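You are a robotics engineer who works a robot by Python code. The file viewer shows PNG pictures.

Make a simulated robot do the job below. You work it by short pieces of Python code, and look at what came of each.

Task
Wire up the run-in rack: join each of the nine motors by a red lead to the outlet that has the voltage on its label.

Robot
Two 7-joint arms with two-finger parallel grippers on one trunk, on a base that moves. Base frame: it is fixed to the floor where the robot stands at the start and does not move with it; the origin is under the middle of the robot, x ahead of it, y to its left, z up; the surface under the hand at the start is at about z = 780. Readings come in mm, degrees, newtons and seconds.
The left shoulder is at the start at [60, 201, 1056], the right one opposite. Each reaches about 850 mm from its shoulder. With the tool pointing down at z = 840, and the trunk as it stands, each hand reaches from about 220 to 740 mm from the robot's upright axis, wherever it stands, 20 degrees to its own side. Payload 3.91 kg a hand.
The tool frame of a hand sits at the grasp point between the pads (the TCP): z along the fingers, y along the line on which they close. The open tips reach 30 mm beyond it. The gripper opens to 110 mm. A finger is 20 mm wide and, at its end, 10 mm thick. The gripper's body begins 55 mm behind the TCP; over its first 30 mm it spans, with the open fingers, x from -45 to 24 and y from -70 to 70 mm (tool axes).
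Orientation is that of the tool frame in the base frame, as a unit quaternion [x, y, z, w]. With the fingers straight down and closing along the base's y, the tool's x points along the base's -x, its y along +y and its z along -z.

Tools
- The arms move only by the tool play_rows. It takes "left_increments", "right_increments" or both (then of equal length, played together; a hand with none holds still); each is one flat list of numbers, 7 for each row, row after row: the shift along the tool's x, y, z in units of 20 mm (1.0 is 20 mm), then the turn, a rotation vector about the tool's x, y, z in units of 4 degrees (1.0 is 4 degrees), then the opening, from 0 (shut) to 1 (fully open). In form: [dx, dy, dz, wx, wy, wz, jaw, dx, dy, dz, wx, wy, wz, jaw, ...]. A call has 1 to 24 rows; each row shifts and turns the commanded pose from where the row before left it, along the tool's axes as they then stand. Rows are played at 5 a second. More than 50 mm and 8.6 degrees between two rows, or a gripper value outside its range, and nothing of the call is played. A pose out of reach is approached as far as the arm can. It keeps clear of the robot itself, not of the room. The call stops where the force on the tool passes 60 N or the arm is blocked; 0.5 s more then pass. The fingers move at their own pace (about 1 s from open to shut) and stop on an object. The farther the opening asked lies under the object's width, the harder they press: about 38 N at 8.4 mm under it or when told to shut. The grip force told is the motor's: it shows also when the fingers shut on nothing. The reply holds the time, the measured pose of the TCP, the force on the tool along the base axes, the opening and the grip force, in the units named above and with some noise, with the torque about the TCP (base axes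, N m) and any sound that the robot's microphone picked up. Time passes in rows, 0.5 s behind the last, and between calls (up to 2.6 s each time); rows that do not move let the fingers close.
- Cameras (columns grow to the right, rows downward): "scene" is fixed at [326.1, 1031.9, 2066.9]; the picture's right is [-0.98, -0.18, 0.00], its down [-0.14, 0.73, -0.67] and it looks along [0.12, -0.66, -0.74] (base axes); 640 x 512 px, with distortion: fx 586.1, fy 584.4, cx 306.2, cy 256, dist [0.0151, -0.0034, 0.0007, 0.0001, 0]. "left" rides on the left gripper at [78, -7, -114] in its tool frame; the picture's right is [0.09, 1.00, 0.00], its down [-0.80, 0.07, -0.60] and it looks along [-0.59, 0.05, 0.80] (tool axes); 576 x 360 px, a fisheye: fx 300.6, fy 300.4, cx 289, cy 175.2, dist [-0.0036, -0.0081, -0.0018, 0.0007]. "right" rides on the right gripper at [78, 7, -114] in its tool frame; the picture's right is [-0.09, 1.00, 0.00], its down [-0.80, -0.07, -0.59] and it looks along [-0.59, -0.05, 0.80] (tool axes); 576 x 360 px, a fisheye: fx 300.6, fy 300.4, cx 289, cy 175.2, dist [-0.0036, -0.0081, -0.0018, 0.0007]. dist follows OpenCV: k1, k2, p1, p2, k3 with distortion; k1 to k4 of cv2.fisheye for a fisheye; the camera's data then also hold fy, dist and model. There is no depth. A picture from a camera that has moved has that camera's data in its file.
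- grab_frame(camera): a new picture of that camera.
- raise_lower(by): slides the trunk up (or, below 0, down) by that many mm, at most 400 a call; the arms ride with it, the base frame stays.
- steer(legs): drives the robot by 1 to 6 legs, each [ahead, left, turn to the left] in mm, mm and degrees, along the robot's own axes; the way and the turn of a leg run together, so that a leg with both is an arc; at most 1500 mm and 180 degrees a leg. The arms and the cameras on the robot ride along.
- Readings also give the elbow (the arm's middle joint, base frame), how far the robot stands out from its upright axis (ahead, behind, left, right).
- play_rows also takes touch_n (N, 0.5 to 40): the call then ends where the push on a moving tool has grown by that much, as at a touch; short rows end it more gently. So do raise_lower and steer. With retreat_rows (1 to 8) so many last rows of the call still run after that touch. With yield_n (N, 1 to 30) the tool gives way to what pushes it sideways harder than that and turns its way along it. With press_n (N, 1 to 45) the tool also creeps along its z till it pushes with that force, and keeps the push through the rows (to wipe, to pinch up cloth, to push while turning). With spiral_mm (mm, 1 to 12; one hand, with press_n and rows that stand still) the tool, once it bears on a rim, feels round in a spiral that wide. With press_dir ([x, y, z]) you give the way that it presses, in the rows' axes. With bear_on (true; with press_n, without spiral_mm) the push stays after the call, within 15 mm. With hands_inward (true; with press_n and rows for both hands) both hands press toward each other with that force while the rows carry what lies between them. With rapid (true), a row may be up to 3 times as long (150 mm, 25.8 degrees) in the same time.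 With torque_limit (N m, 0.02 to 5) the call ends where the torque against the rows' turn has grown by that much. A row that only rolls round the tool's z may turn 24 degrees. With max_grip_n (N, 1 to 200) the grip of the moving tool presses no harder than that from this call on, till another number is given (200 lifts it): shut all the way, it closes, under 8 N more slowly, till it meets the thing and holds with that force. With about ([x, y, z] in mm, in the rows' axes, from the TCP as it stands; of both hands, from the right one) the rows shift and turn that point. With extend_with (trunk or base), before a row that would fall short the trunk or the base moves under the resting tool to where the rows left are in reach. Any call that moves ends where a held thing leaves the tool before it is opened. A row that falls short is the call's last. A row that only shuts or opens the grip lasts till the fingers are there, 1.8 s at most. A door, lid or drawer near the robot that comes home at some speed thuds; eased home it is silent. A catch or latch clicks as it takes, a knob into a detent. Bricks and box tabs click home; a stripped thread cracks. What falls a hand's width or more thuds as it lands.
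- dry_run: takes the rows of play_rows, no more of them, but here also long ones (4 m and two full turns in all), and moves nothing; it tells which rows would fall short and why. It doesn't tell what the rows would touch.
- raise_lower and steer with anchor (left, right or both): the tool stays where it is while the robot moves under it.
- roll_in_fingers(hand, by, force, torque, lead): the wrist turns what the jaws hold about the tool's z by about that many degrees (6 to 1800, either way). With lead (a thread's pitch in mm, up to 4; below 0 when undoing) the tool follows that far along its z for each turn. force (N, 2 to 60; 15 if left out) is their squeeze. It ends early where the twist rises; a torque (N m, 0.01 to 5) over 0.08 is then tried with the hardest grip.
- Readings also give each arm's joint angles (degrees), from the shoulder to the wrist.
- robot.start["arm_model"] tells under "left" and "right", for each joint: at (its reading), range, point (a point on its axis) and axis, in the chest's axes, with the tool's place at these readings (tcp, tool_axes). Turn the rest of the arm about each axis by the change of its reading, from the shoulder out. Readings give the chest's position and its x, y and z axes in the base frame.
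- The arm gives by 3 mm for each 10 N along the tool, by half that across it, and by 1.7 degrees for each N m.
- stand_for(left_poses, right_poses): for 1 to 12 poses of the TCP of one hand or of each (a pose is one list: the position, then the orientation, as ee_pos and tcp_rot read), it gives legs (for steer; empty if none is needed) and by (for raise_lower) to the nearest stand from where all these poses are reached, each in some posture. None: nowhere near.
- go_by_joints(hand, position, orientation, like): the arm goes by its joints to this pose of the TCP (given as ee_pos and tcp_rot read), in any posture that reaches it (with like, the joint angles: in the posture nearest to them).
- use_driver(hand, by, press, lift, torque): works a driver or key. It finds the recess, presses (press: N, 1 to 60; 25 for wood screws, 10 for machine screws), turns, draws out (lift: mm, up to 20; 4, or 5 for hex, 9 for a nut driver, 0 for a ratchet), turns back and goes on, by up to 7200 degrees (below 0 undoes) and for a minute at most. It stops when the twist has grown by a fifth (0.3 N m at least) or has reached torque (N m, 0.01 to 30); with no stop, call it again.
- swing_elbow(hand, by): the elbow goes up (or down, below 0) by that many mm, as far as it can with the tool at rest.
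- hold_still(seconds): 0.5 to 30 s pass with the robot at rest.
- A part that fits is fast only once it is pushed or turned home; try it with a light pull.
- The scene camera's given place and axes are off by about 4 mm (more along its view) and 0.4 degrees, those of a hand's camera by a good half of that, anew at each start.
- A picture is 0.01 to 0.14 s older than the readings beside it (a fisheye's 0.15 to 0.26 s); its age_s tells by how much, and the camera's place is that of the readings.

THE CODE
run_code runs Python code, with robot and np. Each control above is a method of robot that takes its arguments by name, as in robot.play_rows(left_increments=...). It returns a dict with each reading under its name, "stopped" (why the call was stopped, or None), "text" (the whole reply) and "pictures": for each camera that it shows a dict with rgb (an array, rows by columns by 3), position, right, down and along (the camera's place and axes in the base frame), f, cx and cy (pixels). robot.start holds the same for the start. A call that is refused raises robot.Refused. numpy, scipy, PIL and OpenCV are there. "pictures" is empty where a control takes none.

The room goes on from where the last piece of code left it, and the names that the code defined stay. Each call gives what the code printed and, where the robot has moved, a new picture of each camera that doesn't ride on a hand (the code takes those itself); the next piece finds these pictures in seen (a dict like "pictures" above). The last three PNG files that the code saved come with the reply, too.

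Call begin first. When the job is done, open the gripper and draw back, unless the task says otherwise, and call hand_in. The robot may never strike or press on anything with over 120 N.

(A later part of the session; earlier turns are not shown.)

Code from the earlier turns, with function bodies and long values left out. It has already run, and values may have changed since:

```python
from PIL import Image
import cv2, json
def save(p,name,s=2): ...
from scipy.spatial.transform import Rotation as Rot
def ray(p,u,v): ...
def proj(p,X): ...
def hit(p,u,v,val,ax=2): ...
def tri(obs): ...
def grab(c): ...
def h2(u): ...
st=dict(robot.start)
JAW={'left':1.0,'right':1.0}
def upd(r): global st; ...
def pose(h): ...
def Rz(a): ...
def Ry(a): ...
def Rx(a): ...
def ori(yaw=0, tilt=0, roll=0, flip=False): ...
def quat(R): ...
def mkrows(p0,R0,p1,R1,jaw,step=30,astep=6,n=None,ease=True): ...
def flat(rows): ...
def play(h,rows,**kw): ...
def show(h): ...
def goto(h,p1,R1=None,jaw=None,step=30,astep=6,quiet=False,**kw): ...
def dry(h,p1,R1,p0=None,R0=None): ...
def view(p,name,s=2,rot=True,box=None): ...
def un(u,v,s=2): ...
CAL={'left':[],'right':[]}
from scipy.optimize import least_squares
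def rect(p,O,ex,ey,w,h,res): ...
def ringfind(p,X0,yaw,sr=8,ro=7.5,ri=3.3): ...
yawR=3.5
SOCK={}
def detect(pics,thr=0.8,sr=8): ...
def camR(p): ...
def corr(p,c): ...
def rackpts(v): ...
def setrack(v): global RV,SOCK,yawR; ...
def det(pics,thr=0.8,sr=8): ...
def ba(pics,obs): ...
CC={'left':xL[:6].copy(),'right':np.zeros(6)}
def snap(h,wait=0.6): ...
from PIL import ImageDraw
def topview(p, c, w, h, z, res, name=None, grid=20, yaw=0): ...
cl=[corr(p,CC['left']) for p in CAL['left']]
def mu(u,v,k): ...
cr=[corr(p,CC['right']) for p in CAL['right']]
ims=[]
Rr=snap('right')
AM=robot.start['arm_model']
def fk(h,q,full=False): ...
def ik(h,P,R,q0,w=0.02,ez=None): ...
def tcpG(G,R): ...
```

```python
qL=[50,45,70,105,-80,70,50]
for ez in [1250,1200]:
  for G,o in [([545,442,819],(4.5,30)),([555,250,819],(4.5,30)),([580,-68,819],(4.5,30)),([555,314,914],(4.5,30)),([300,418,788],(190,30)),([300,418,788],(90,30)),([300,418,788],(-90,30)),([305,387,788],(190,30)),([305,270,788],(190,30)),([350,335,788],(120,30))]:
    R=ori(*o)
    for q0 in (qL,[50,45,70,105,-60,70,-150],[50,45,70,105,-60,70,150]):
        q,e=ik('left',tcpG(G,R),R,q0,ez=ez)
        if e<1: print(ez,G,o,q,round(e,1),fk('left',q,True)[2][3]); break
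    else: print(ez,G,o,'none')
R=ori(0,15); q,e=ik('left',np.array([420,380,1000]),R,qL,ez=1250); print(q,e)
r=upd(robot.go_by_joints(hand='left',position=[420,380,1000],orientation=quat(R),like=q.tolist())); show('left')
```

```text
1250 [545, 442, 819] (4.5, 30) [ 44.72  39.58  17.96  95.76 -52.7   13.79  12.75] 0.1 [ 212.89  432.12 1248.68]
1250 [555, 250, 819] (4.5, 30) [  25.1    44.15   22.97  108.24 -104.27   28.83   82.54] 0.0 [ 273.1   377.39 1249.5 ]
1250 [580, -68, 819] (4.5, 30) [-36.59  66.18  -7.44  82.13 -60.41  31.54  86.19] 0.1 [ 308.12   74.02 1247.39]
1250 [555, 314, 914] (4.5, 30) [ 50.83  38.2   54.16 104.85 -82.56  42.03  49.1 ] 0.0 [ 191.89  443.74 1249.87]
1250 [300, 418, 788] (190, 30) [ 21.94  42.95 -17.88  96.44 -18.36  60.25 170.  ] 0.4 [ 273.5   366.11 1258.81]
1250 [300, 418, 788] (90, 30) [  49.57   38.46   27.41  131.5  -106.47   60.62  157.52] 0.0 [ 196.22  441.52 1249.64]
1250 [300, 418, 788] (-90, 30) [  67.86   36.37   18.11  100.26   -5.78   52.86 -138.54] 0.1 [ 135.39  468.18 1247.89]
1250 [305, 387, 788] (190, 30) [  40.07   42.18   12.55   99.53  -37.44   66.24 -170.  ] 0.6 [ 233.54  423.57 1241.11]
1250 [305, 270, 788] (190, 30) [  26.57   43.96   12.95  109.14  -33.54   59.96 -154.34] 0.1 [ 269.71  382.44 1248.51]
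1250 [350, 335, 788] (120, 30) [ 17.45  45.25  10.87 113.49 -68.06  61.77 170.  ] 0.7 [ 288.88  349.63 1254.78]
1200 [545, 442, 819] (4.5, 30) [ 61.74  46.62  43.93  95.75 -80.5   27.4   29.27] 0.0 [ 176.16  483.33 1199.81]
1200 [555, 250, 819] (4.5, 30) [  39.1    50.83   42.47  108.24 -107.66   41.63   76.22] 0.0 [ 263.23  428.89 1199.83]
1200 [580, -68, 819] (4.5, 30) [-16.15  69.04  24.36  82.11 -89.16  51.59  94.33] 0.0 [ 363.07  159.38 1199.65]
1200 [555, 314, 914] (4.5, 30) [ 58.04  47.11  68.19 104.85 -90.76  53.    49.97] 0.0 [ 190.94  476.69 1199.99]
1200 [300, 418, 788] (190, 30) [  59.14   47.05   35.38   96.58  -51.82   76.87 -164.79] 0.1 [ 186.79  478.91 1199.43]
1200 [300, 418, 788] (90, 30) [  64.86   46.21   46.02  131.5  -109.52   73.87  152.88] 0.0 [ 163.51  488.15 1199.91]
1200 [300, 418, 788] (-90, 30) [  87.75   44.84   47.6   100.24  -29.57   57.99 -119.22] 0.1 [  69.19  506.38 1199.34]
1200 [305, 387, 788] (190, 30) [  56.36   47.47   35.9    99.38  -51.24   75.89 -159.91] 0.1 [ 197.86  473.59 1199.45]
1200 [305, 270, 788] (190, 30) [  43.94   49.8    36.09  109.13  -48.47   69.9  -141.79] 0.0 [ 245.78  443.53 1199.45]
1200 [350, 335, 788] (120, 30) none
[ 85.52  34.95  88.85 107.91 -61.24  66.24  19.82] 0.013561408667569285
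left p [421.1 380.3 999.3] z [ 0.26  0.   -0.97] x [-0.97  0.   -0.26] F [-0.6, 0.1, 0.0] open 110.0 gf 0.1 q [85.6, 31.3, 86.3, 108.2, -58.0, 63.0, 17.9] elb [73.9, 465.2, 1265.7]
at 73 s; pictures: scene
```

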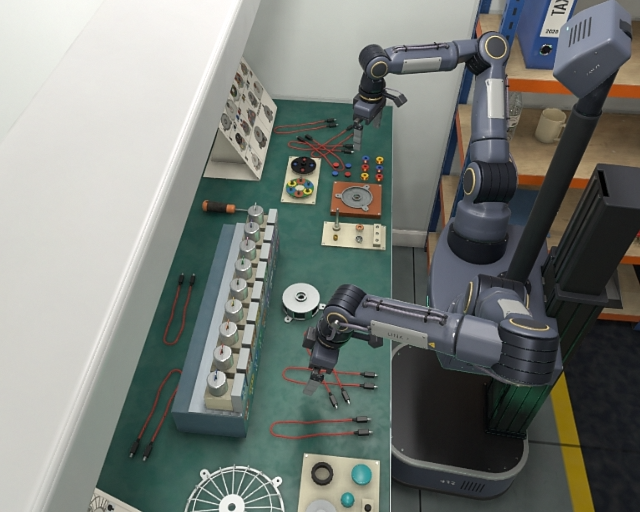

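```python
YAW={'left':0.,'right':-20.}
def cur(h):
    p,R=pose(h); y=R[:,1]; yaw=np.degrees(np.arctan2(-y[0],y[1])); yaw=YAW[h]+(yaw-YAW[h]+180)%360-180
    z=Rz(-yaw)@R[:,2]; tilt=np.degrees(np.arctan2(z[0],-z[2]))
    return p+30*R[:,2],yaw,tilt
def sh(h):
    G,y,t=cur(h); print(h,'G',G,'yaw %.1f tilt %.1f'%(y,t),'F',st[h+'_ft_force'],'op',st[h+'_opening'],'gf',st[h+'_grasp_force'],'q',np.round(st[h+'_joint angles']).astype(int),'elb',np.round(st[h+'_elbow']).astype(int))
def pathrows(h,G1,yaw=None,tilt=None,step=30,astep=7,ease=True,start=None):
    G0,y0,t0=cur(h) if start is None else start
    p,R=pose(h) if start is None else (tcpG(G0,ori(y0,t0)),ori(y0,t0))
    G1=G0 if G1 is None else np.asarray(G1,float); y1=y0 if yaw is None else yaw; t1=t0 if tilt is None else tilt
    n=max(np.linalg.norm(G1-G0)/step,np.hypot(y1-y0,t1-t0)/astep,1)
    if ease and n>2:
        m=int(np.ceil(n))+2; w=np.ones(m); w[0]=w[-1]=0.3; w[1]=w[-2]=0.7; S=np.cumsum(w)/w.sum()
    else:
        m=int(np.ceil(n)); S=np.arange(1,m+1)/m
    dR=Rot.from_matrix(ori(y0,t0).T@R).as_rotvec(); rows=[]
    for s in S:
        Rn=ori(y0+(y1-y0)*s,t0+(t1-t0)*s)@Rot.from_rotvec(dR*(1-s)).as_matrix(); pn=tcpG(G0+(G1-G0)*s,Rn)
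        rows.append(list(R.T@(pn-p)/20)+list(np.degrees(Rot.from_matrix(R.T@Rn).as_rotvec())/4)+[JAW[h]]); p,R=pn,Rn
    return rows,G1,y1,t1
def still(h,n=1): return [[0,0,0,0,0,0,JAW[h]]]*n
def chk(h,G1,yaw=None,tilt=None,start=None):
    G0,y0,t0=cur(h); y1=y0 if yaw is None else yaw
    d=np.linalg.norm(np.asarray(G1)-G0)
    rows,*_=pathrows(h,G1,yaw,tilt,max(30,d/20),max(7,abs(y1-y0)/18),False)
    t=robot.dry_run(**{h+'_increments':flat(rows[:24])})['text']; return t
def mv(h,G1=None,yaw=None,tilt=None,jaw=None,step=30,astep=7,fine=0,quiet=False,check=True,**kw):
    if jaw is not None: JAW[h]=jaw/110
    rows,G1,y1,t1=pathrows(h,G1,yaw,tilt,step,astep)
    if check and len(rows)>3:
        t=chk(h,G1,y1,t1)
        if 'every row' not in t: raise RuntimeError(t)
    r=play(h,rows+([] if 'touch_n' in kw else still(h,1)),**kw)
    YAW[h]=y1
    if r.get('stopped'):
        sh(h)
        if 'touch_n' not in kw: raise RuntimeError('stopped')
        return r
    for i in range(fine):
        G,y,t=cur(h)
        if np.linalg.norm(G-G1)<0.35 and abs(y-y1)<0.3 and abs(t-t1)<0.3: break
        r=play(h,pathrows(h,G1,y1,t1)[0]+still(h,2))
    G,y,t=cur(h)
    if np.linalg.norm(G-G1)>6 or abs(y-y1)>2:
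        sh(h); raise RuntimeError('off '+r['text'][:0]+str(G-G1))
    if not quiet: sh(h)
    return r
def jaw(h,mm,n=3,**kw):
    JAW[h]=mm/110; r=play(h,still(h,n),**kw); return r
upd(robot.hold_still(seconds=0.5))
mv('left',[370,120,900],-30,30,jaw=22)
mv('left',[370,120,800],-30,30,fine=2)
r=mv('left',[370,120,780],step=2,touch_n=2.5); print(r['text'])
upd(robot.hold_still(seconds=0.5)); sh('left')
```

```text
left G [367.43 118.86 901.05] yaw -30.2 tilt 30.1 F [-0.1, 0.2, 0.2] op 21.9 gf 0.1 q [ 50  36  72 142 -98  42  64] elb [ 189  437 1262]
left G [369.45 119.32 798.32] yaw -30.2 tilt 30.0 F [-0.2, -0.4, -0.8] op 21.9 gf 0.0 q [  47   60   52  142 -133   52   76] elb [ 260  459 1141]
STOPPED: stopped in row 10 (left hand): the force on the tool changed by as much as was asked; the commanded pose now lies on the row's line, as far along as the tool got
left G [370.65 119.42 786.02] yaw -30.2 tilt 30.0 F [0.2, 0.1, -0.2] op 21.9 gf 0.1 q [  47   63   50  141 -136   53   77] elb [ 267  462 1126]
time: 82.4
left_ee_pos: [357.7, 127.0, 812.0]
left_tcp_rot: [0.252, 0.933, -0.068, 0.25]
left_ft_force: [0.2, 0.1, -0.2]
left_moment: [0.01, 0.01, 0.01]
left_opening: 21.9
left_grasp_force: 0.1
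left_joint angles: [46.9, 63.0, 49.8, 140.9, -136.1, 52.9, 76.8]
left_elbow: [266.9, 461.5, 1126.1]
right_ee_pos: [396.8, -331.1, 1081.9]
right_tcp_rot: [0.173, 0.985, 0.002, 0.0]
right_ft_force: [0.2, 0.6, -0.5]
right_moment: [0.01, -0.01, 0.01]
right_opening: 110.2
right_grasp_force: 0.1
right_joint angles: [73.3, 31.6, 93.8, 97.7, -49.8, 93.4, 44.1]
right_elbow: [109.2, -460.0, 1268.2]
left joints allow a turn about the tool's z of: [290.0, -140.0]
trunk travel left (down, up): [-500.0, 90.0]
robot x, y, heading: [2.0, 2.1, -0.0]
stands out: [446.0, 287.0, 536.0, 540.0]
chest position: [1.8, -1.3, 1055.1]
chest axes: [[1.0, 0.0, -0.0015], [0.0, 1.0, 0.0003], [0.0015, -0.0003, 1.0]]
stopped in row 10 (left hand): the force on the tool changed by as much as was asked; the commanded pose now lies on the row's line, as far along as the tool got
left G [370.25 121.62 784.72] yaw -30.2 tilt 30.0 F [-0.4, -0.5, 0.3] op 22.0 gf 0.4 q [  47   63   50  141 -136   53   77] elb [ 267  464 1126]
at 83 s; pictures: scene
```

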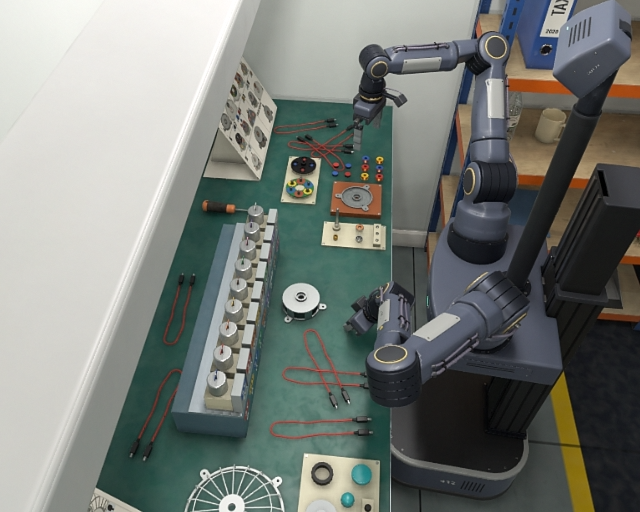

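```python
def tr(h,n=4,dt=0.5):
    for i in range(n):
        upd(robot.hold_still(seconds=dt)); print('  ',st['time'],cur(h)[0],st[h+'_ft_force'],st['chest position'],st['robot x, y, heading'])
tr('left',2)
G0=cur('left')[0]
mv('left',G0+[0,0,20]); tr('left',5)
G0=cur('left')[0]
mv('left',G0+[0,1,0]); tr('left',3)
G0=cur('left')[0]
mv('left',G0+[0,0,-1]); tr('left',3)
```

```text
83.4 [370.25 121.62 784.72] [-1.0, 1.3, 1.2] [1.7, -1.3, 1055.2] [2.0, 2.1, -0.0]
   83.9 [370.25 121.62 784.72] [0.4, 0.8, 1.0] [1.7, -1.3, 1055.2] [2.0, 2.1, -0.0]
left G [372.57 121.08 803.82] yaw -30.2 tilt 30.0 F [0.8, 0.0, 0.9] op 21.9 gf 0.2 q [  46   59   53  142 -131   51   76] elb [ 259  459 1150]
   85.1 [372.45 121.02 803.72] [-0.1, 0.3, 0.8] [1.8, -1.3, 1055.2] [2.0, 2.1, -0.0]
   85.6 [372.55 121.02 803.62] [0.4, -0.9, 0.2] [1.8, -1.3, 1055.2] [2.0, 2.1, -0.0]
   86.1 [372.55 121.02 803.62] [0.4, 0.0, 0.3] [1.8, -1.3, 1055.2] [2.0, 2.1, -0.0]
   86.7 [372.55 121.12 803.62] [-0.5, -0.5, 0.3] [1.8, -1.3, 1055.2] [2.0, 2.1, -0.0]
   87.2 [372.55 121.02 803.62] [-0.6, -0.1, 0.3] [1.8, -1.3, 1055.2] [2.0, 2.1, -0.0]
left G [371.15 122.12 805.72] yaw -30.2 tilt 30.0 F [-1.0, 1.0, 0.2] op 21.9 gf 0.1 q [  47   58   53  142 -131   51   76] elb [ 256  459 1149]
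   88.3 [371.25 122.02 805.72] [-0.3, -0.3, 0.0] [1.8, -1.3, 1055.2] [2.0, 2.1, -0.0]
   88.8 [371.25 122.02 805.72] [0.4, 0.4, 0.6] [1.8, -1.3, 1055.2] [2.0, 2.1, -0.0]
   89.3 [371.25 122.02 805.72] [-0.3, 0.0, -0.6] [1.8, -1.3, 1055.2] [2.0, 2.1, -0.0]
left G [371.65 121.52 803.12] yaw -30.2 tilt 30.0 F [-0.5, -0.3, -0.4] op 21.9 gf 0.1 q [  47   59   53  142 -131   51   76] elb [ 263  458 1148]
   90.3 [371.55 121.62 803.12] [0.0, 0.5, -0.4] [1.8, -1.3, 1055.2] [2.0, 2.1, -0.0]
   90.8 [371.55 121.62 803.12] [0.3, -0.7, 0.6] [1.8, -1.3, 1055.2] [2.0, 2.1, -0.0]
   91.3 [371.55 121.62 803.12] [-0.1, -0.1, -0.8] [1.8, -1.3, 1055.2] [2.0, 2.1, -0.0]
at 91 s; pictures: scene
```

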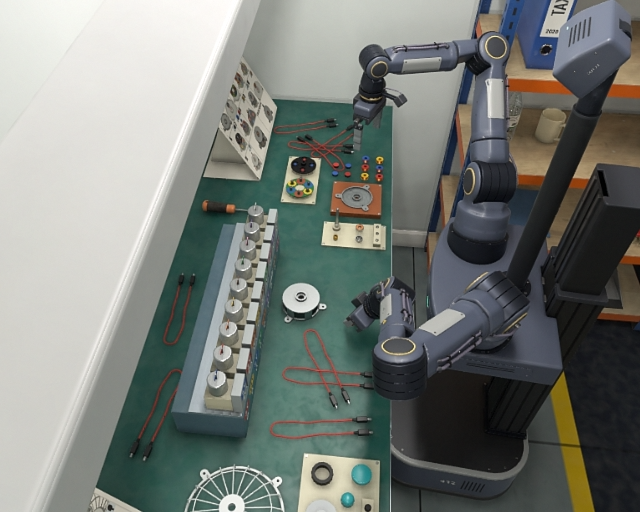

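```python
for h in ['left','right']:
    for p in CAL[h]:
        P,R=p['tcp']; print(h,R.T@(p['position']-P), np.degrees(Rot.from_matrix(R.T@camR(p)).as_rotvec()))
for d in [[0,0,0],[0,0.5,0],[0,0.5,0],[0,0.5,0],[0,-0.5,0],[0,-0.5,0],[0,0,0.5],[0,0,0.5],[0,0,-0.5]]:
    R=pose('left')[1]
    play('left',[list(R.T@np.array(d)/20)+[0,0,0,JAW['left']]]+still('left',1))
    p=grab('left'); print(d,pose('left')[0],p['position'],fk('left',st['left_joint angles'])[0])
```

```text
left [  76.96   -5.9  -112.92] [-29.5  -26.97  82.01]
left [  78.09   -6.7  -114.14] [-29.42 -26.96  81.77]
left [  77.75   -6.58 -112.93] [-29.44 -26.98  81.93]
left [  79.     -6.54 -113.58] [-29.45 -27.15  81.81]
left [  77.65   -8.23 -112.82] [-29.5  -26.92  81.87]
left [  76.86   -7.2  -115.66] [-29.38 -26.96  81.86]
left [  76.85   -6.45 -113.28] [-29.57 -26.93  81.74]
left [  77.05   -6.27 -112.25] [-29.44 -27.13  81.9 ]
left [  77.46   -6.67 -114.05] [-29.35 -26.98  81.82]
right [  75.49    5.21 -114.49] [-27.68 -29.99  91.44]
right [  77.83    7.44 -115.69] [-27.74 -30.1   91.58]
right [  78.3     6.74 -115.01] [-27.81 -30.08  91.5 ]
right [  77.93    6.99 -114.81] [-27.65 -30.35  91.52]
right [  77.99    8.81 -115.51] [-27.51 -30.24  91.54]
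right [  77.96    9.1  -115.18] [-27.62 -30.17  91.47]
right [  76.66    7.52 -114.94] [-27.57 -30.19  91.52]
right [  77.53    6.89 -113.43] [-27.59 -30.18  91.54]
[0, 0, 0] [358.6 129.2 829.1] [247.6 185.8 889.3] [357.07 128.49 830.11]
[0, 0.5, 0] [357.8 130.4 830.3] [246.8 186.7 891.2] [356.77 129.39 830.64]
[0, 0.5, 0] [357.8 130.4 830.3] [246.8 186.7 891.2] [356.77 129.39 830.64]
[0, 0.5, 0] [357.8 130.4 830.3] [246.8 186.7 891.2] [356.77 129.39 830.64]
[0, -0.5, 0] [357.8 130.4 830.3] [246.8 186.7 891.2] [356.77 129.39 830.64]
[0, -0.5, 0] [357.8 130.4 830.3] [246.8 186.7 891.2] [356.77 129.39 830.64]
[0, 0, 0.5] [357.6 130.  830.8] [246.7 186.3 891.6] [356.66 129.3  830.63]
[0, 0, 0.5] [357.7 128.2 830.2] [247.4 186.  891.4] [355.95 128.26 831.16]
[0, 0, -0.5] [357.7 128.2 830.3] [247.4 186.  891.4] [355.95 128.26 831.16]
at 96 s; pictures: scene
```

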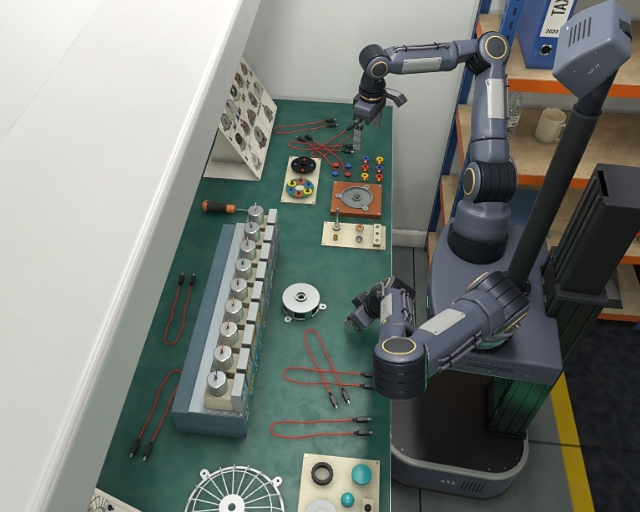

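```python
MS={h:[(p['tcp'][1].T@(p['position']-p['tcp'][0]), Rot.from_matrix(p['tcp'][1].T@camR(p)).as_rotvec()) for p in CAL[h]] for h in CAL}
PC={}
def upd(r):
    if 'left_ee_pos' in r or 'right_ee_pos' in r:
        st.update(r); PC.clear()
    if r.get('stopped'): print('STOPPED:',r['stopped'][:110])
    return r
def orth(M):
    u,s,v=np.linalg.svd(M); return u@v
def mount(h):
    t=np.mean([m[0] for m in MS[h]],0); Rm=Rot.from_rotvec(np.mean([m[1] for m in MS[h]],0)).as_matrix(); return t,Rm
def pose(h):
    if h not in PC:
        p=grab(h); P=np.array(st[h+'_ee_pos'],float); R=Rot.from_quat(st[h+'_tcp_rot']).as_matrix()
        s=(R.T@(p['position']-P),Rot.from_matrix(R.T@camR(p)).as_rotvec())
        t,Rm=mount(h)
        if np.linalg.norm(s[0]-t)<4 and np.linalg.norm(s[0]-MS[h][-1][0])>0.3 and len(MS[h])<60: MS[h].append(s)
        R=orth(camR(p))@Rm.T; PC[h]=(p['position']-R@t,R)
    return PC[h]
ZT=780.3
from scipy.optimize import minimize
def plugparts(C,ax,up=np.array([0,0,1.])):
    ax=np.asarray(ax,float); s=np.cross(up,ax); s/=np.linalg.norm(s); u=np.cross(ax,s)
    box=np.array([C+a*ax+b*s+c*u for a in(-12,12) for b in(-5.5,5.5) for c in(-5.5,5.5)])
    th=np.linspace(0,2*np.pi,12,endpoint=False); cir=np.cos(th)[:,None]*s+np.sin(th)[:,None]*u
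    cone=np.vstack([C-12*ax+3.6*cir,C-22*ax+2.4*cir]); pin=np.vstack([C+12*ax+2.6*cir,C+20.5*ax+2.6*cir,C+22*ax+1.5*cir])
    return box,cone,pin
def fitplug(p,x,y,yaw,name='fit.png',z=None,search=8):
    z=ZT+5.5 if z is None else z; res=0.2; W=90
    im,X=rect(p,[x,y,z],[0,-1.,0],[-1.,0,0],W,W,res); f=im.astype(np.float32)+4
    ch=(f[...,1]-f[...,0])/(f[...,1]+f[...,0]); bg=np.median(ch)
    m=np.clip(1-np.abs(ch-0.0)/max(bg,0.08),-0.2,1); m=np.clip((m-0.45)*4,-1,1)
    N=im.shape[0]; o=p['position']
    def toI(P):
        Q=o+(P-o)*((z-o[2])/(P[:,2]-o[2]))[:,None]; return np.stack([(y-Q[:,1])/res+(N-1)/2,(x-Q[:,0])/res+(N-1)/2],1)
    def hulls(v): return [cv2.convexHull((toI(P)*16).astype(np.int32)) for P in plugparts(np.array([v[0],v[1],z]),Rz(v[2])[:,0])]
    def cost(v):
        M=np.zeros((N,N),np.uint8)
        for H in hulls(v): cv2.fillConvexPoly(M,H,255,cv2.LINE_AA,4)
        return -(m*M).sum()/255*res*res
    c=sorted([(cost([x+a,y+b,yaw+g]),[x+a,y+b,yaw+g]) for a in np.arange(-search,search+1,4) for b in np.arange(-search,search+1,4) for g in(-12,0,12)],key=lambda t:t[0])[0][1]
    s=minimize(cost,c,method='Nelder-Mead',options=dict(initial_simplex=np.array(c)+np.vstack([np.zeros(3),np.diag([2,2,6.])]),xatol=0.05,fatol=0.1))
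    out=np.clip(im.astype(float)*1.5,0,255).astype(np.uint8).copy()
    for H in hulls(s.x): cv2.polylines(out,[H],True,(255,255,0),1,cv2.LINE_AA,4)
    if name: Image.fromarray(out).save(name)
    print('plug',s.x,'score %.0f'%-s.fun); return s.x,out
mv('left',[370,200,920],-60,20)
mv('left',[310,400,900],-170,25)
mv('left',[290,416,830],-170,30,jaw=50)
P=snap('left'); view(P,'l.png')
v,_=fitplug(P,298.5,417.5,-170)
```

```text
left G [368.92 199.97 919.39] yaw -60.3 tilt 20.3 F [-0.7, 0.3, -0.4] op 21.9 gf 0.2 q [ 72  32  80 127 -50  47 -24] elb [ 116  463 1266]
left G [311.53 401.4  900.4 ] yaw -170.1 tilt 24.9 F [-0.1, -0.7, -0.2] op 21.9 gf 0.1 q [  78   51   80  101  -60  103 -151] elb [ 117  514 1165]
left G [288.01 413.61 830.88] yaw -169.9 tilt 30.3 F [0.7, 0.0, 0.2] op 49.9 gf 0.0 q [  78   59   71  100  -67  100 -153] elb [ 120  528 1124]
plug [ 300.1   418.93 -167.14] score 370
at 104 s; pictures: scene, l.png, fit.png
```

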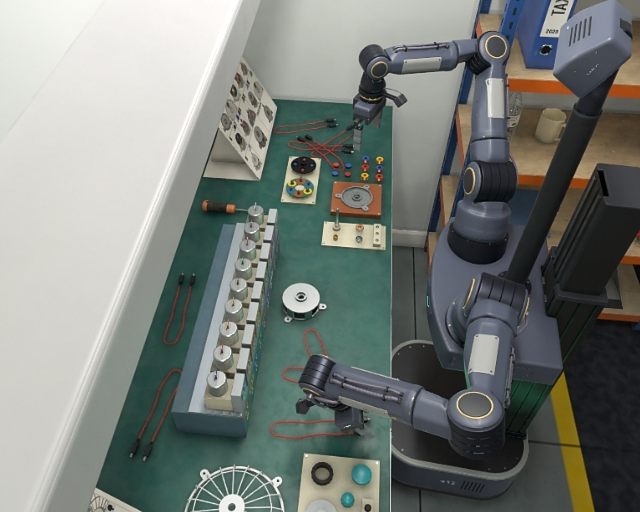

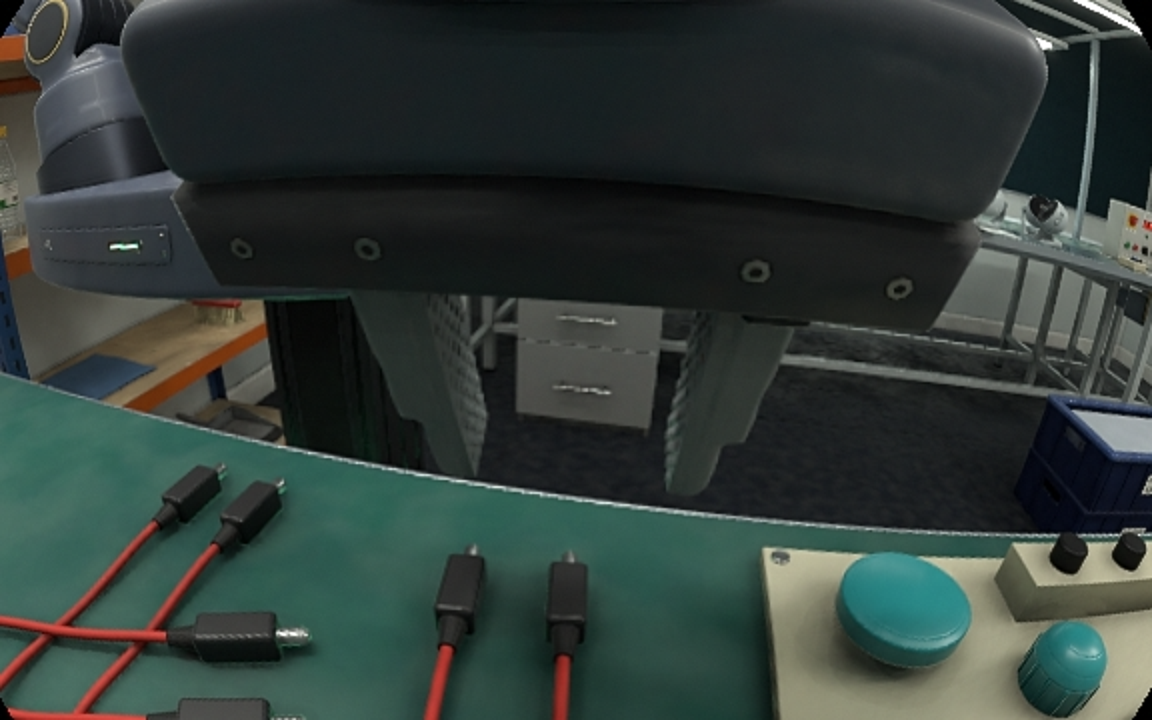

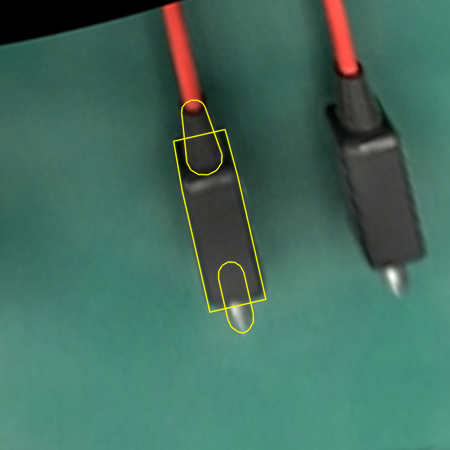

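```python
ax=Rz(v[2])[:,0]; Gt=np.array([v[0],v[1],786.5])-1.5*ax
mv('left',Gt+[0,0,16],v[2],30,jaw=23,fine=2)
P=snap('left'); view(P,'l1.png',5,box=(219,50,359,170))
v2,_=fitplug(P,*v,search=0)
```

```text
left G [302.13 420.38 801.49] yaw -166.8 tilt 30.0 F [-0.3, 0.3, -0.1] op 22.9 gf 0.0 q [  77   63   69   96  -69   99 -152] elb [ 130  529 1100]
plug [ 301.96  418.42 -165.83] score 374
at 107 s; pictures: scene, l1.png, fit.png
```

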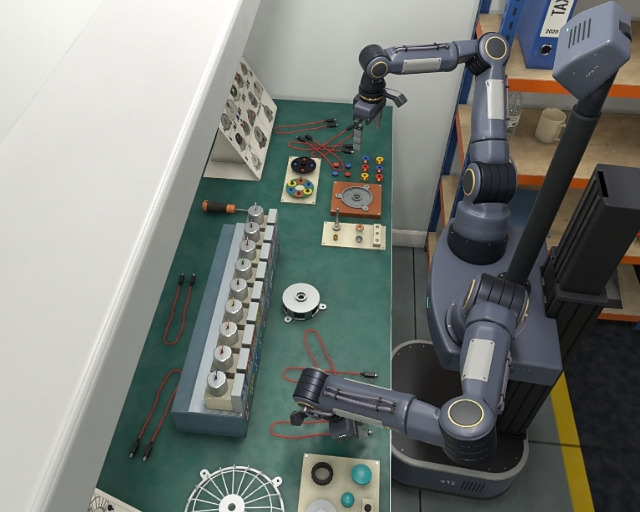

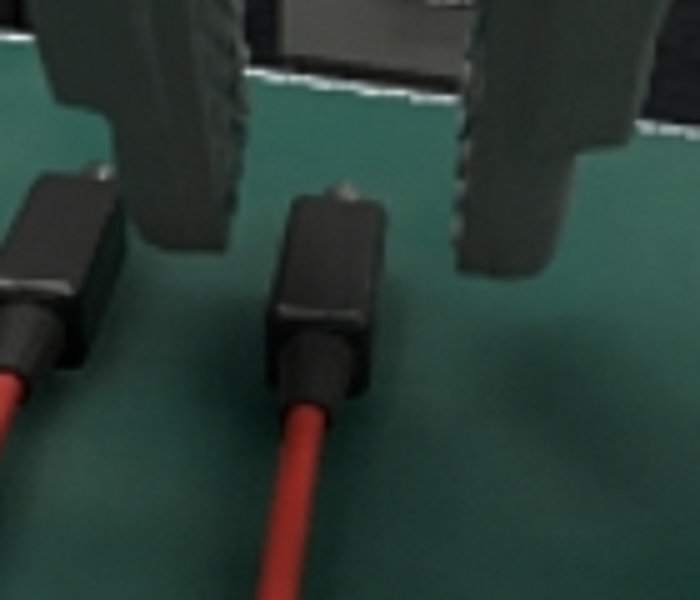

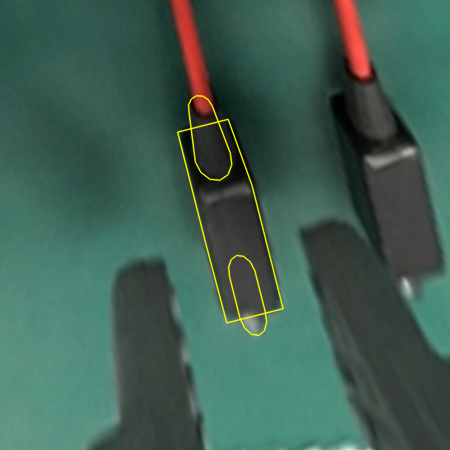

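```python
v=np.array([301.0,418.5,-167.0]); ax=Rz(v[2])[:,0]; Gt=np.array([v[0],v[1],786.5])-1.5*ax
mv('left',Gt+[0,0,4],v[2],30,step=6,fine=1)
r=mv('left',Gt+[0,0,-6],step=1.5,touch_n=3)
upd(robot.hold_still(seconds=0.5)); sh('left')
def rel(h,d,n=1,ns=2,**kw):
    R=pose(h)[1]; return play(h,[list(R.T@np.array(d,float)/20/n)+[0,0,0,JAW[h]]]*n+still(h,ns),**kw)
rel('left',[0,0,1.0]); sh('left')
P=snap('left'); view(P,'l1.png',5,box=(219,50,359,170))
```

```text
left G [302.03 418.44 789.3 ] yaw -167.1 tilt 30.3 F [0.1, 0.6, -0.3] op 22.9 gf 0.1 q [  76   64   67   96  -70   98 -152] elb [ 130  529 1095]
STOPPED: stopped in row 6 (left hand): the force on the tool changed by as much as was asked; the commanded pose now li
left G [302.33 419.86 786.74] yaw -167.1 tilt 30.3 F [0.6, 0.4, -0.4] op 22.9 gf 0.1 q [  76   64   67   96  -71   98 -152] elb [ 133  529 1091]
left G [300.65 419.11 785.34] yaw -167.1 tilt 30.3 F [-1.0, 0.1, 1.9] op 23.0 gf 0.0 q [  76   64   66   96  -71   98 -152] elb [ 131  529 1090]
left G [302.13 419.97 784.75] yaw -167.1 tilt 30.3 F [-0.5, -0.4, -0.6] op 22.9 gf 0.1 q [  76   64   67   96  -71   98 -152] elb [ 134  532 1093]
at 112 s; pictures: scene, l1.png
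```

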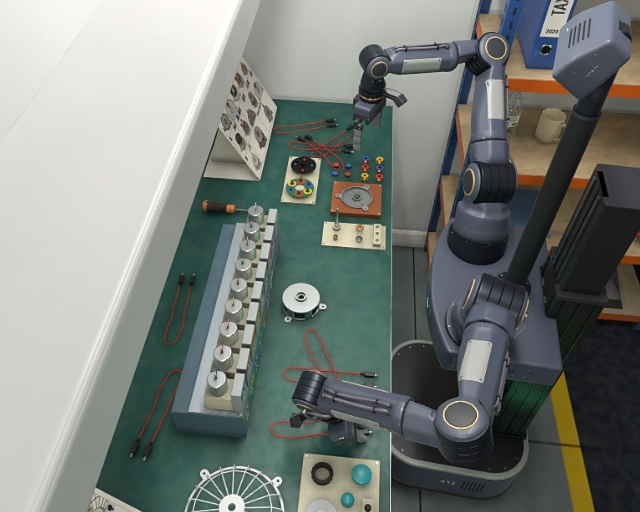

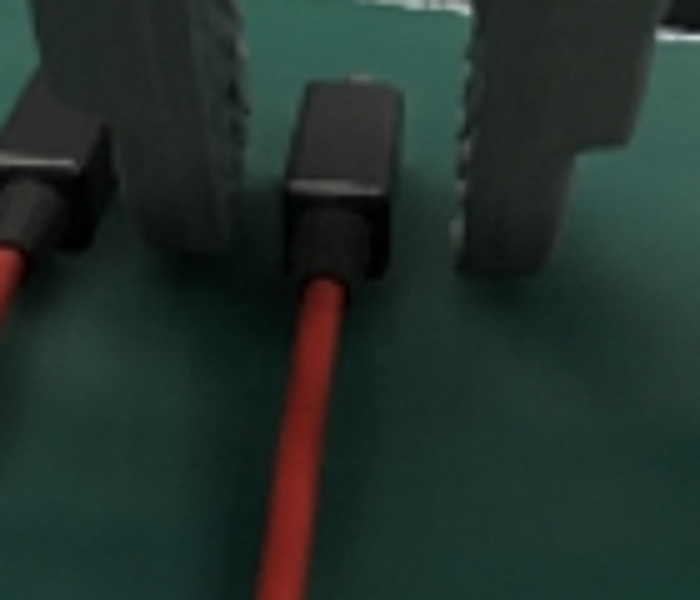

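```python
r=jaw('left',0,n=2); sh('left')
Pg=snap('left'); view(Pg,'l1.png',5,box=(219,50,359,170))
rel('left',[10,0,60],n=5); sh('left')
Pg2=snap('left'); view(Pg2,'l2.png',5,box=(219,50,359,170))
```

```text
left G [301.92 420.09 785.14] yaw -167.1 tilt 30.3 F [0.0, -0.2, 0.5] op 10.7 gf 38.2 q [  76   64   67   96  -71   98 -152] elb [ 136  532 1092]
left G [310.91 419.13 846.82] yaw -167.1 tilt 30.4 F [0.1, 0.8, -0.3] op 10.7 gf 37.9 q [  75   58   71   95  -64  102 -152] elb [ 133  524 1128]
at 116 s; pictures: scene, l1.png, l2.png
```

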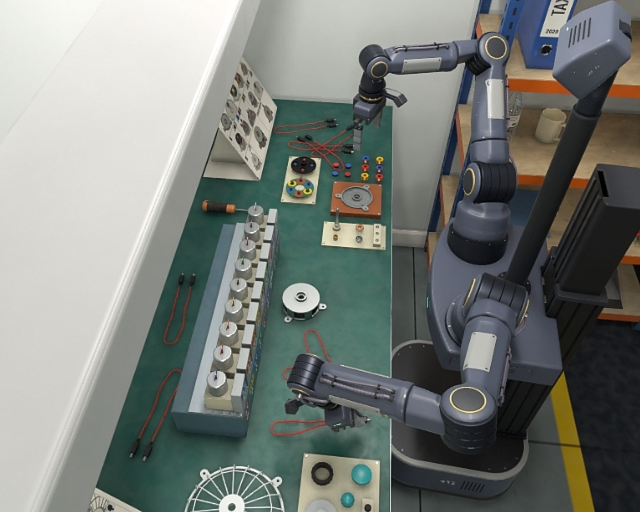

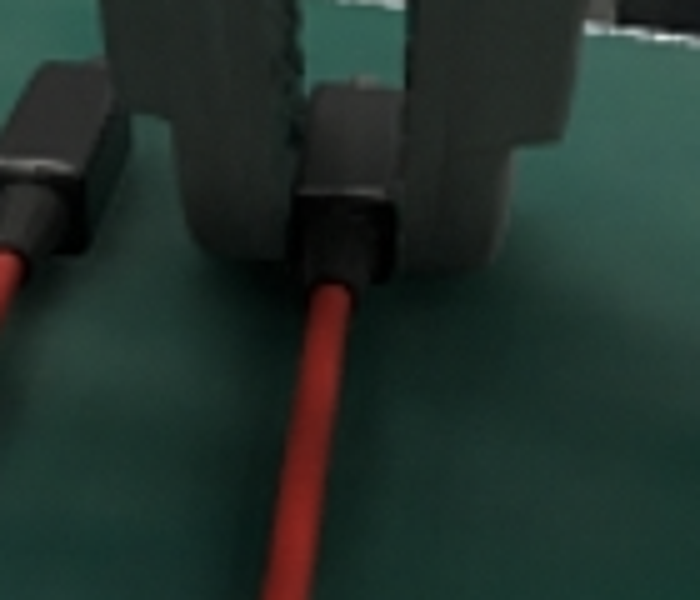

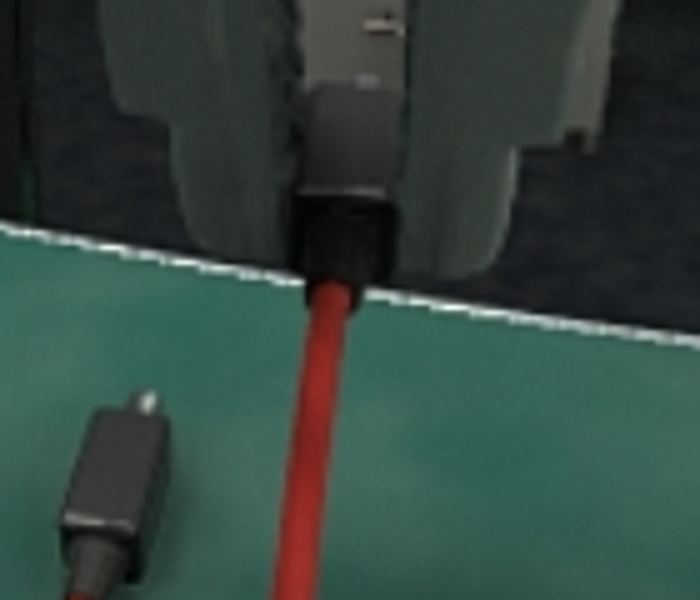

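```python
def scene(name='s.png',box=(160,180,420,500),s=3):
    p=grab('scene'); view(p,name,s,False,box); return p
mv('left',[380,390,930],-130,30,step=20,astep=5)
scene('s1.png')
mv('left',[420,360,950],-70,30,step=20,astep=5)
scene('s2.png')
view(snap('left'),'l.png')
```

```text
left G [380.6  389.17 930.33] yaw -130.0 tilt 29.7 F [0.1, -0.2, 0.3] op 10.7 gf 38.4 q [  70   49   72   83  -43  100 -125] elb [ 147  506 1178]
left G [419.75 361.3  951.29] yaw -69.7 tilt 30.1 F [0.1, 0.3, 0.1] op 10.7 gf 37.9 q [ 85  37  74  98 -27  65 -78] elb [  77  485 1240]
at 122 s; pictures: scene, s1.png, s2.png, l.png
```

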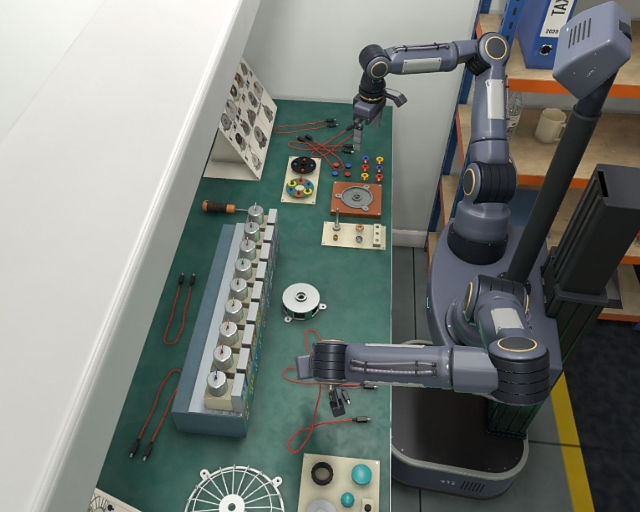

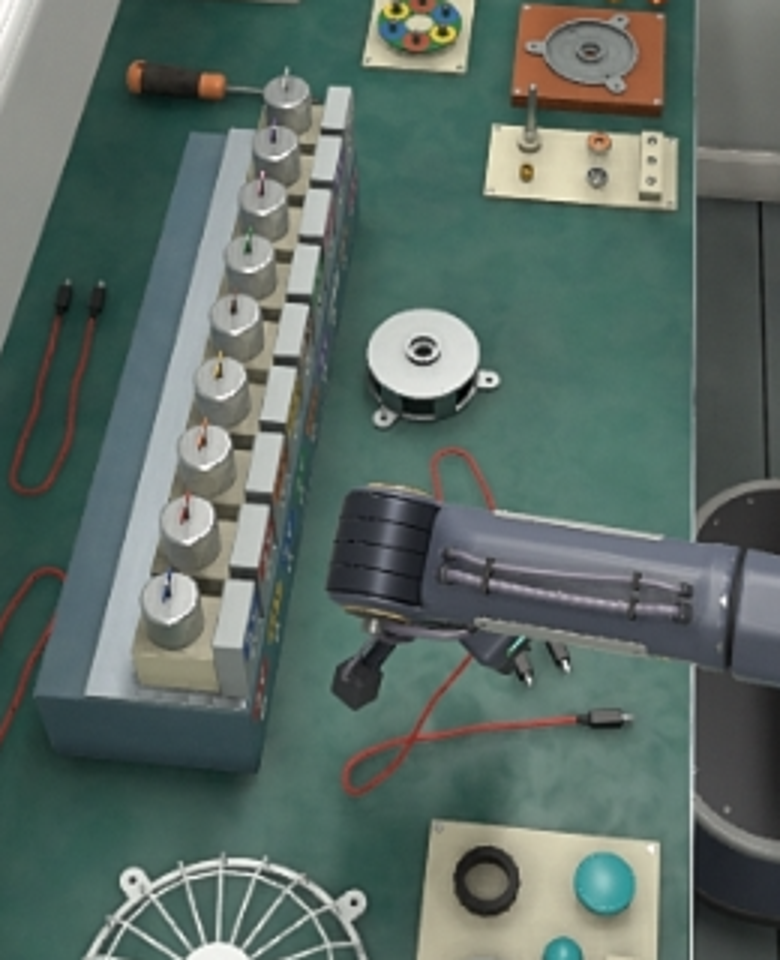

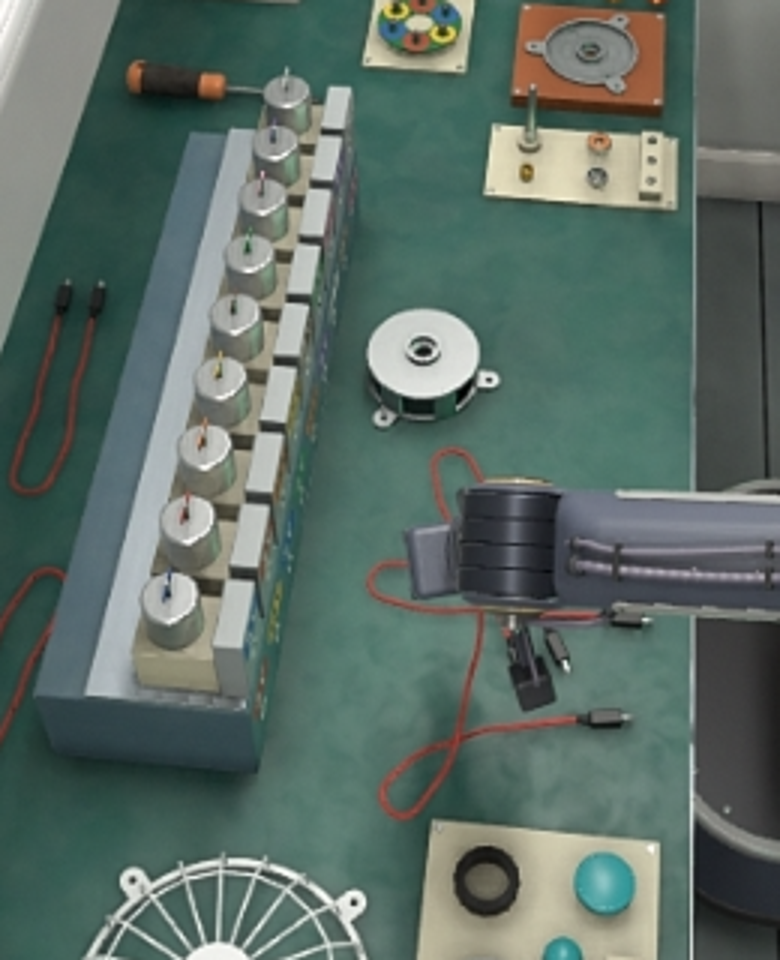

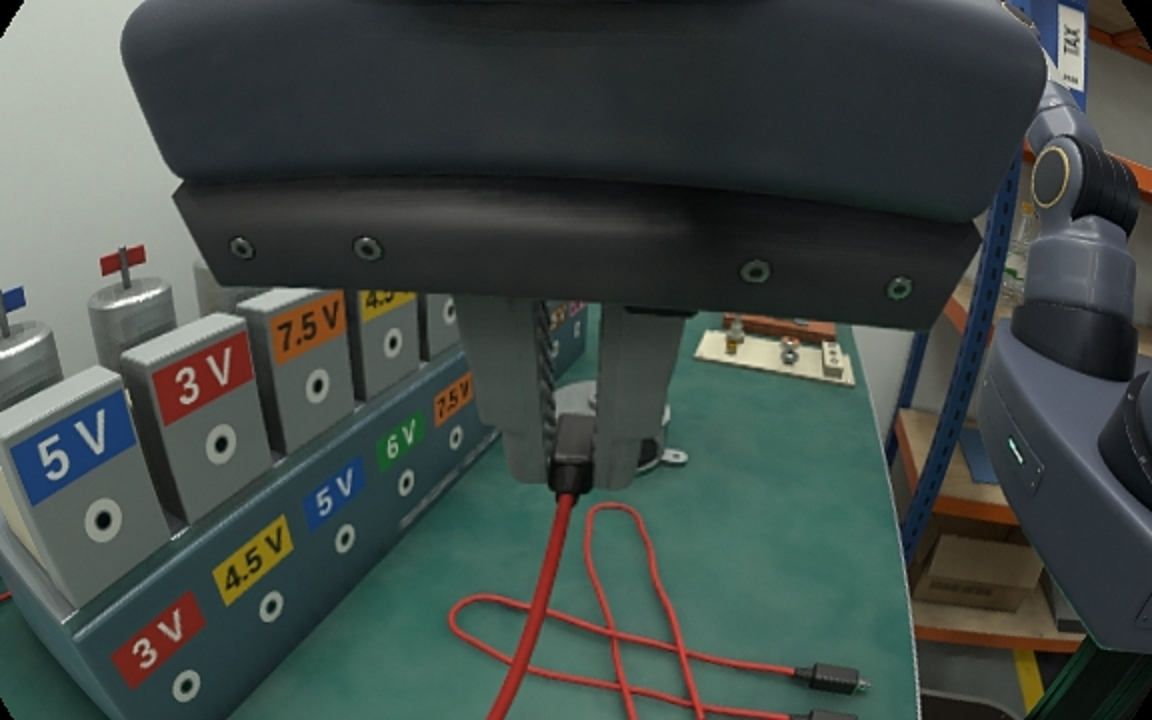

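```python
def gripcam(h,p,tilt=30):
    # camera in the grip frame (origin G, x along plug, z up)
    t,Rm=mount(h); R=ori(0,tilt); q={k:p[k] for k in ['rgb','f','fy','cx','cy','dist','model']}
    q['position']=tcpG([0,0,0],R)+R@t; q['right'],q['down'],q['along']=(R@Rm).T
    return corr(q,CC[h])
def crop(p,c,half=(30,36),s=10,gain=1.8):
    # upright enlarged crop, returns image and mapper
    u0,v0=int(round(c[0]))-half[0],int(round(c[1]))-half[1]
    a=p['rgb'][max(v0,0):v0+2*half[1],u0:u0+2*half[0]]
    a=(255*np.clip(a/255.,0,1)**(1/gain)).astype(np.uint8)
    I=Image.fromarray(np.ascontiguousarray(a)).resize((a.shape[1]*s,a.shape[0]*s),Image.BICUBIC).rotate(180)
    W,H=I.size; v0=max(v0,0)
    f=lambda uv: np.stack([W-(np.asarray(uv)[...,0]-u0+0.5)*s,H-(np.asarray(uv)[...,1]-v0+0.5)*s],-1)
    g=lambda x,y: ((W-x)/s-0.5+u0,(H-y)/s-0.5+v0)
    return I,f,g
def drawplug(I,f,q,C,pitch=0,col=(255,255,0)):
    d=ImageDraw.Draw(I); ax=Ry(-pitch)[:,0]; box,cone,pin=plugparts(np.array(C,float),ax)
    B=f(proj(q,box))
    for i,j in [(0,1),(0,2),(1,3),(2,3),(1,5),(3,7),(5,7)]: d.line([*B[i],*B[j]],fill=col)
    for P in (cone[12:],pin[12:24]):
        Q=f(proj(q,P)); d.line([tuple(x) for x in np.vstack([Q,Q[:1]])],fill=col)
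mv('left',[480,420,900],yawR,30,step=20,astep=5)
mv('left',SOCK['o',0]-Rz(yawR)[:,0]*55+[0,0,0],yawR,30,step=15,fine=1)
P=snap('left'); view(P,'l.png')
q=gripcam('left',P); print(q['position'])
I,f,g=crop(P,proj(q,[1,0,0])); drawplug(I,f,q,[1.0,0,0]); 
I2,f,g=crop(Pg,proj(q,[1,0,0]))
Image.fromarray(np.hstack([I,I2])).save('c.png')
```

```text
left G [478.91 418.92 900.01] yaw 4.4 tilt 30.3 F [-0.7, 0.0, -0.4] op 10.7 gf 38.4 q [ 51  21  24 111 -40  16   4] elb [ 135  398 1321]
left G [510.02 438.59 817.62] yaw 4.6 tilt 29.8 F [0.5, 0.1, -0.5] op 10.7 gf 37.8 q [ 43  35  12 103 -47   8   9] elb [ 200  421 1269]
[-141.47   -6.9    86.64]
at 129 s; pictures: scene, l.png, c.png
```

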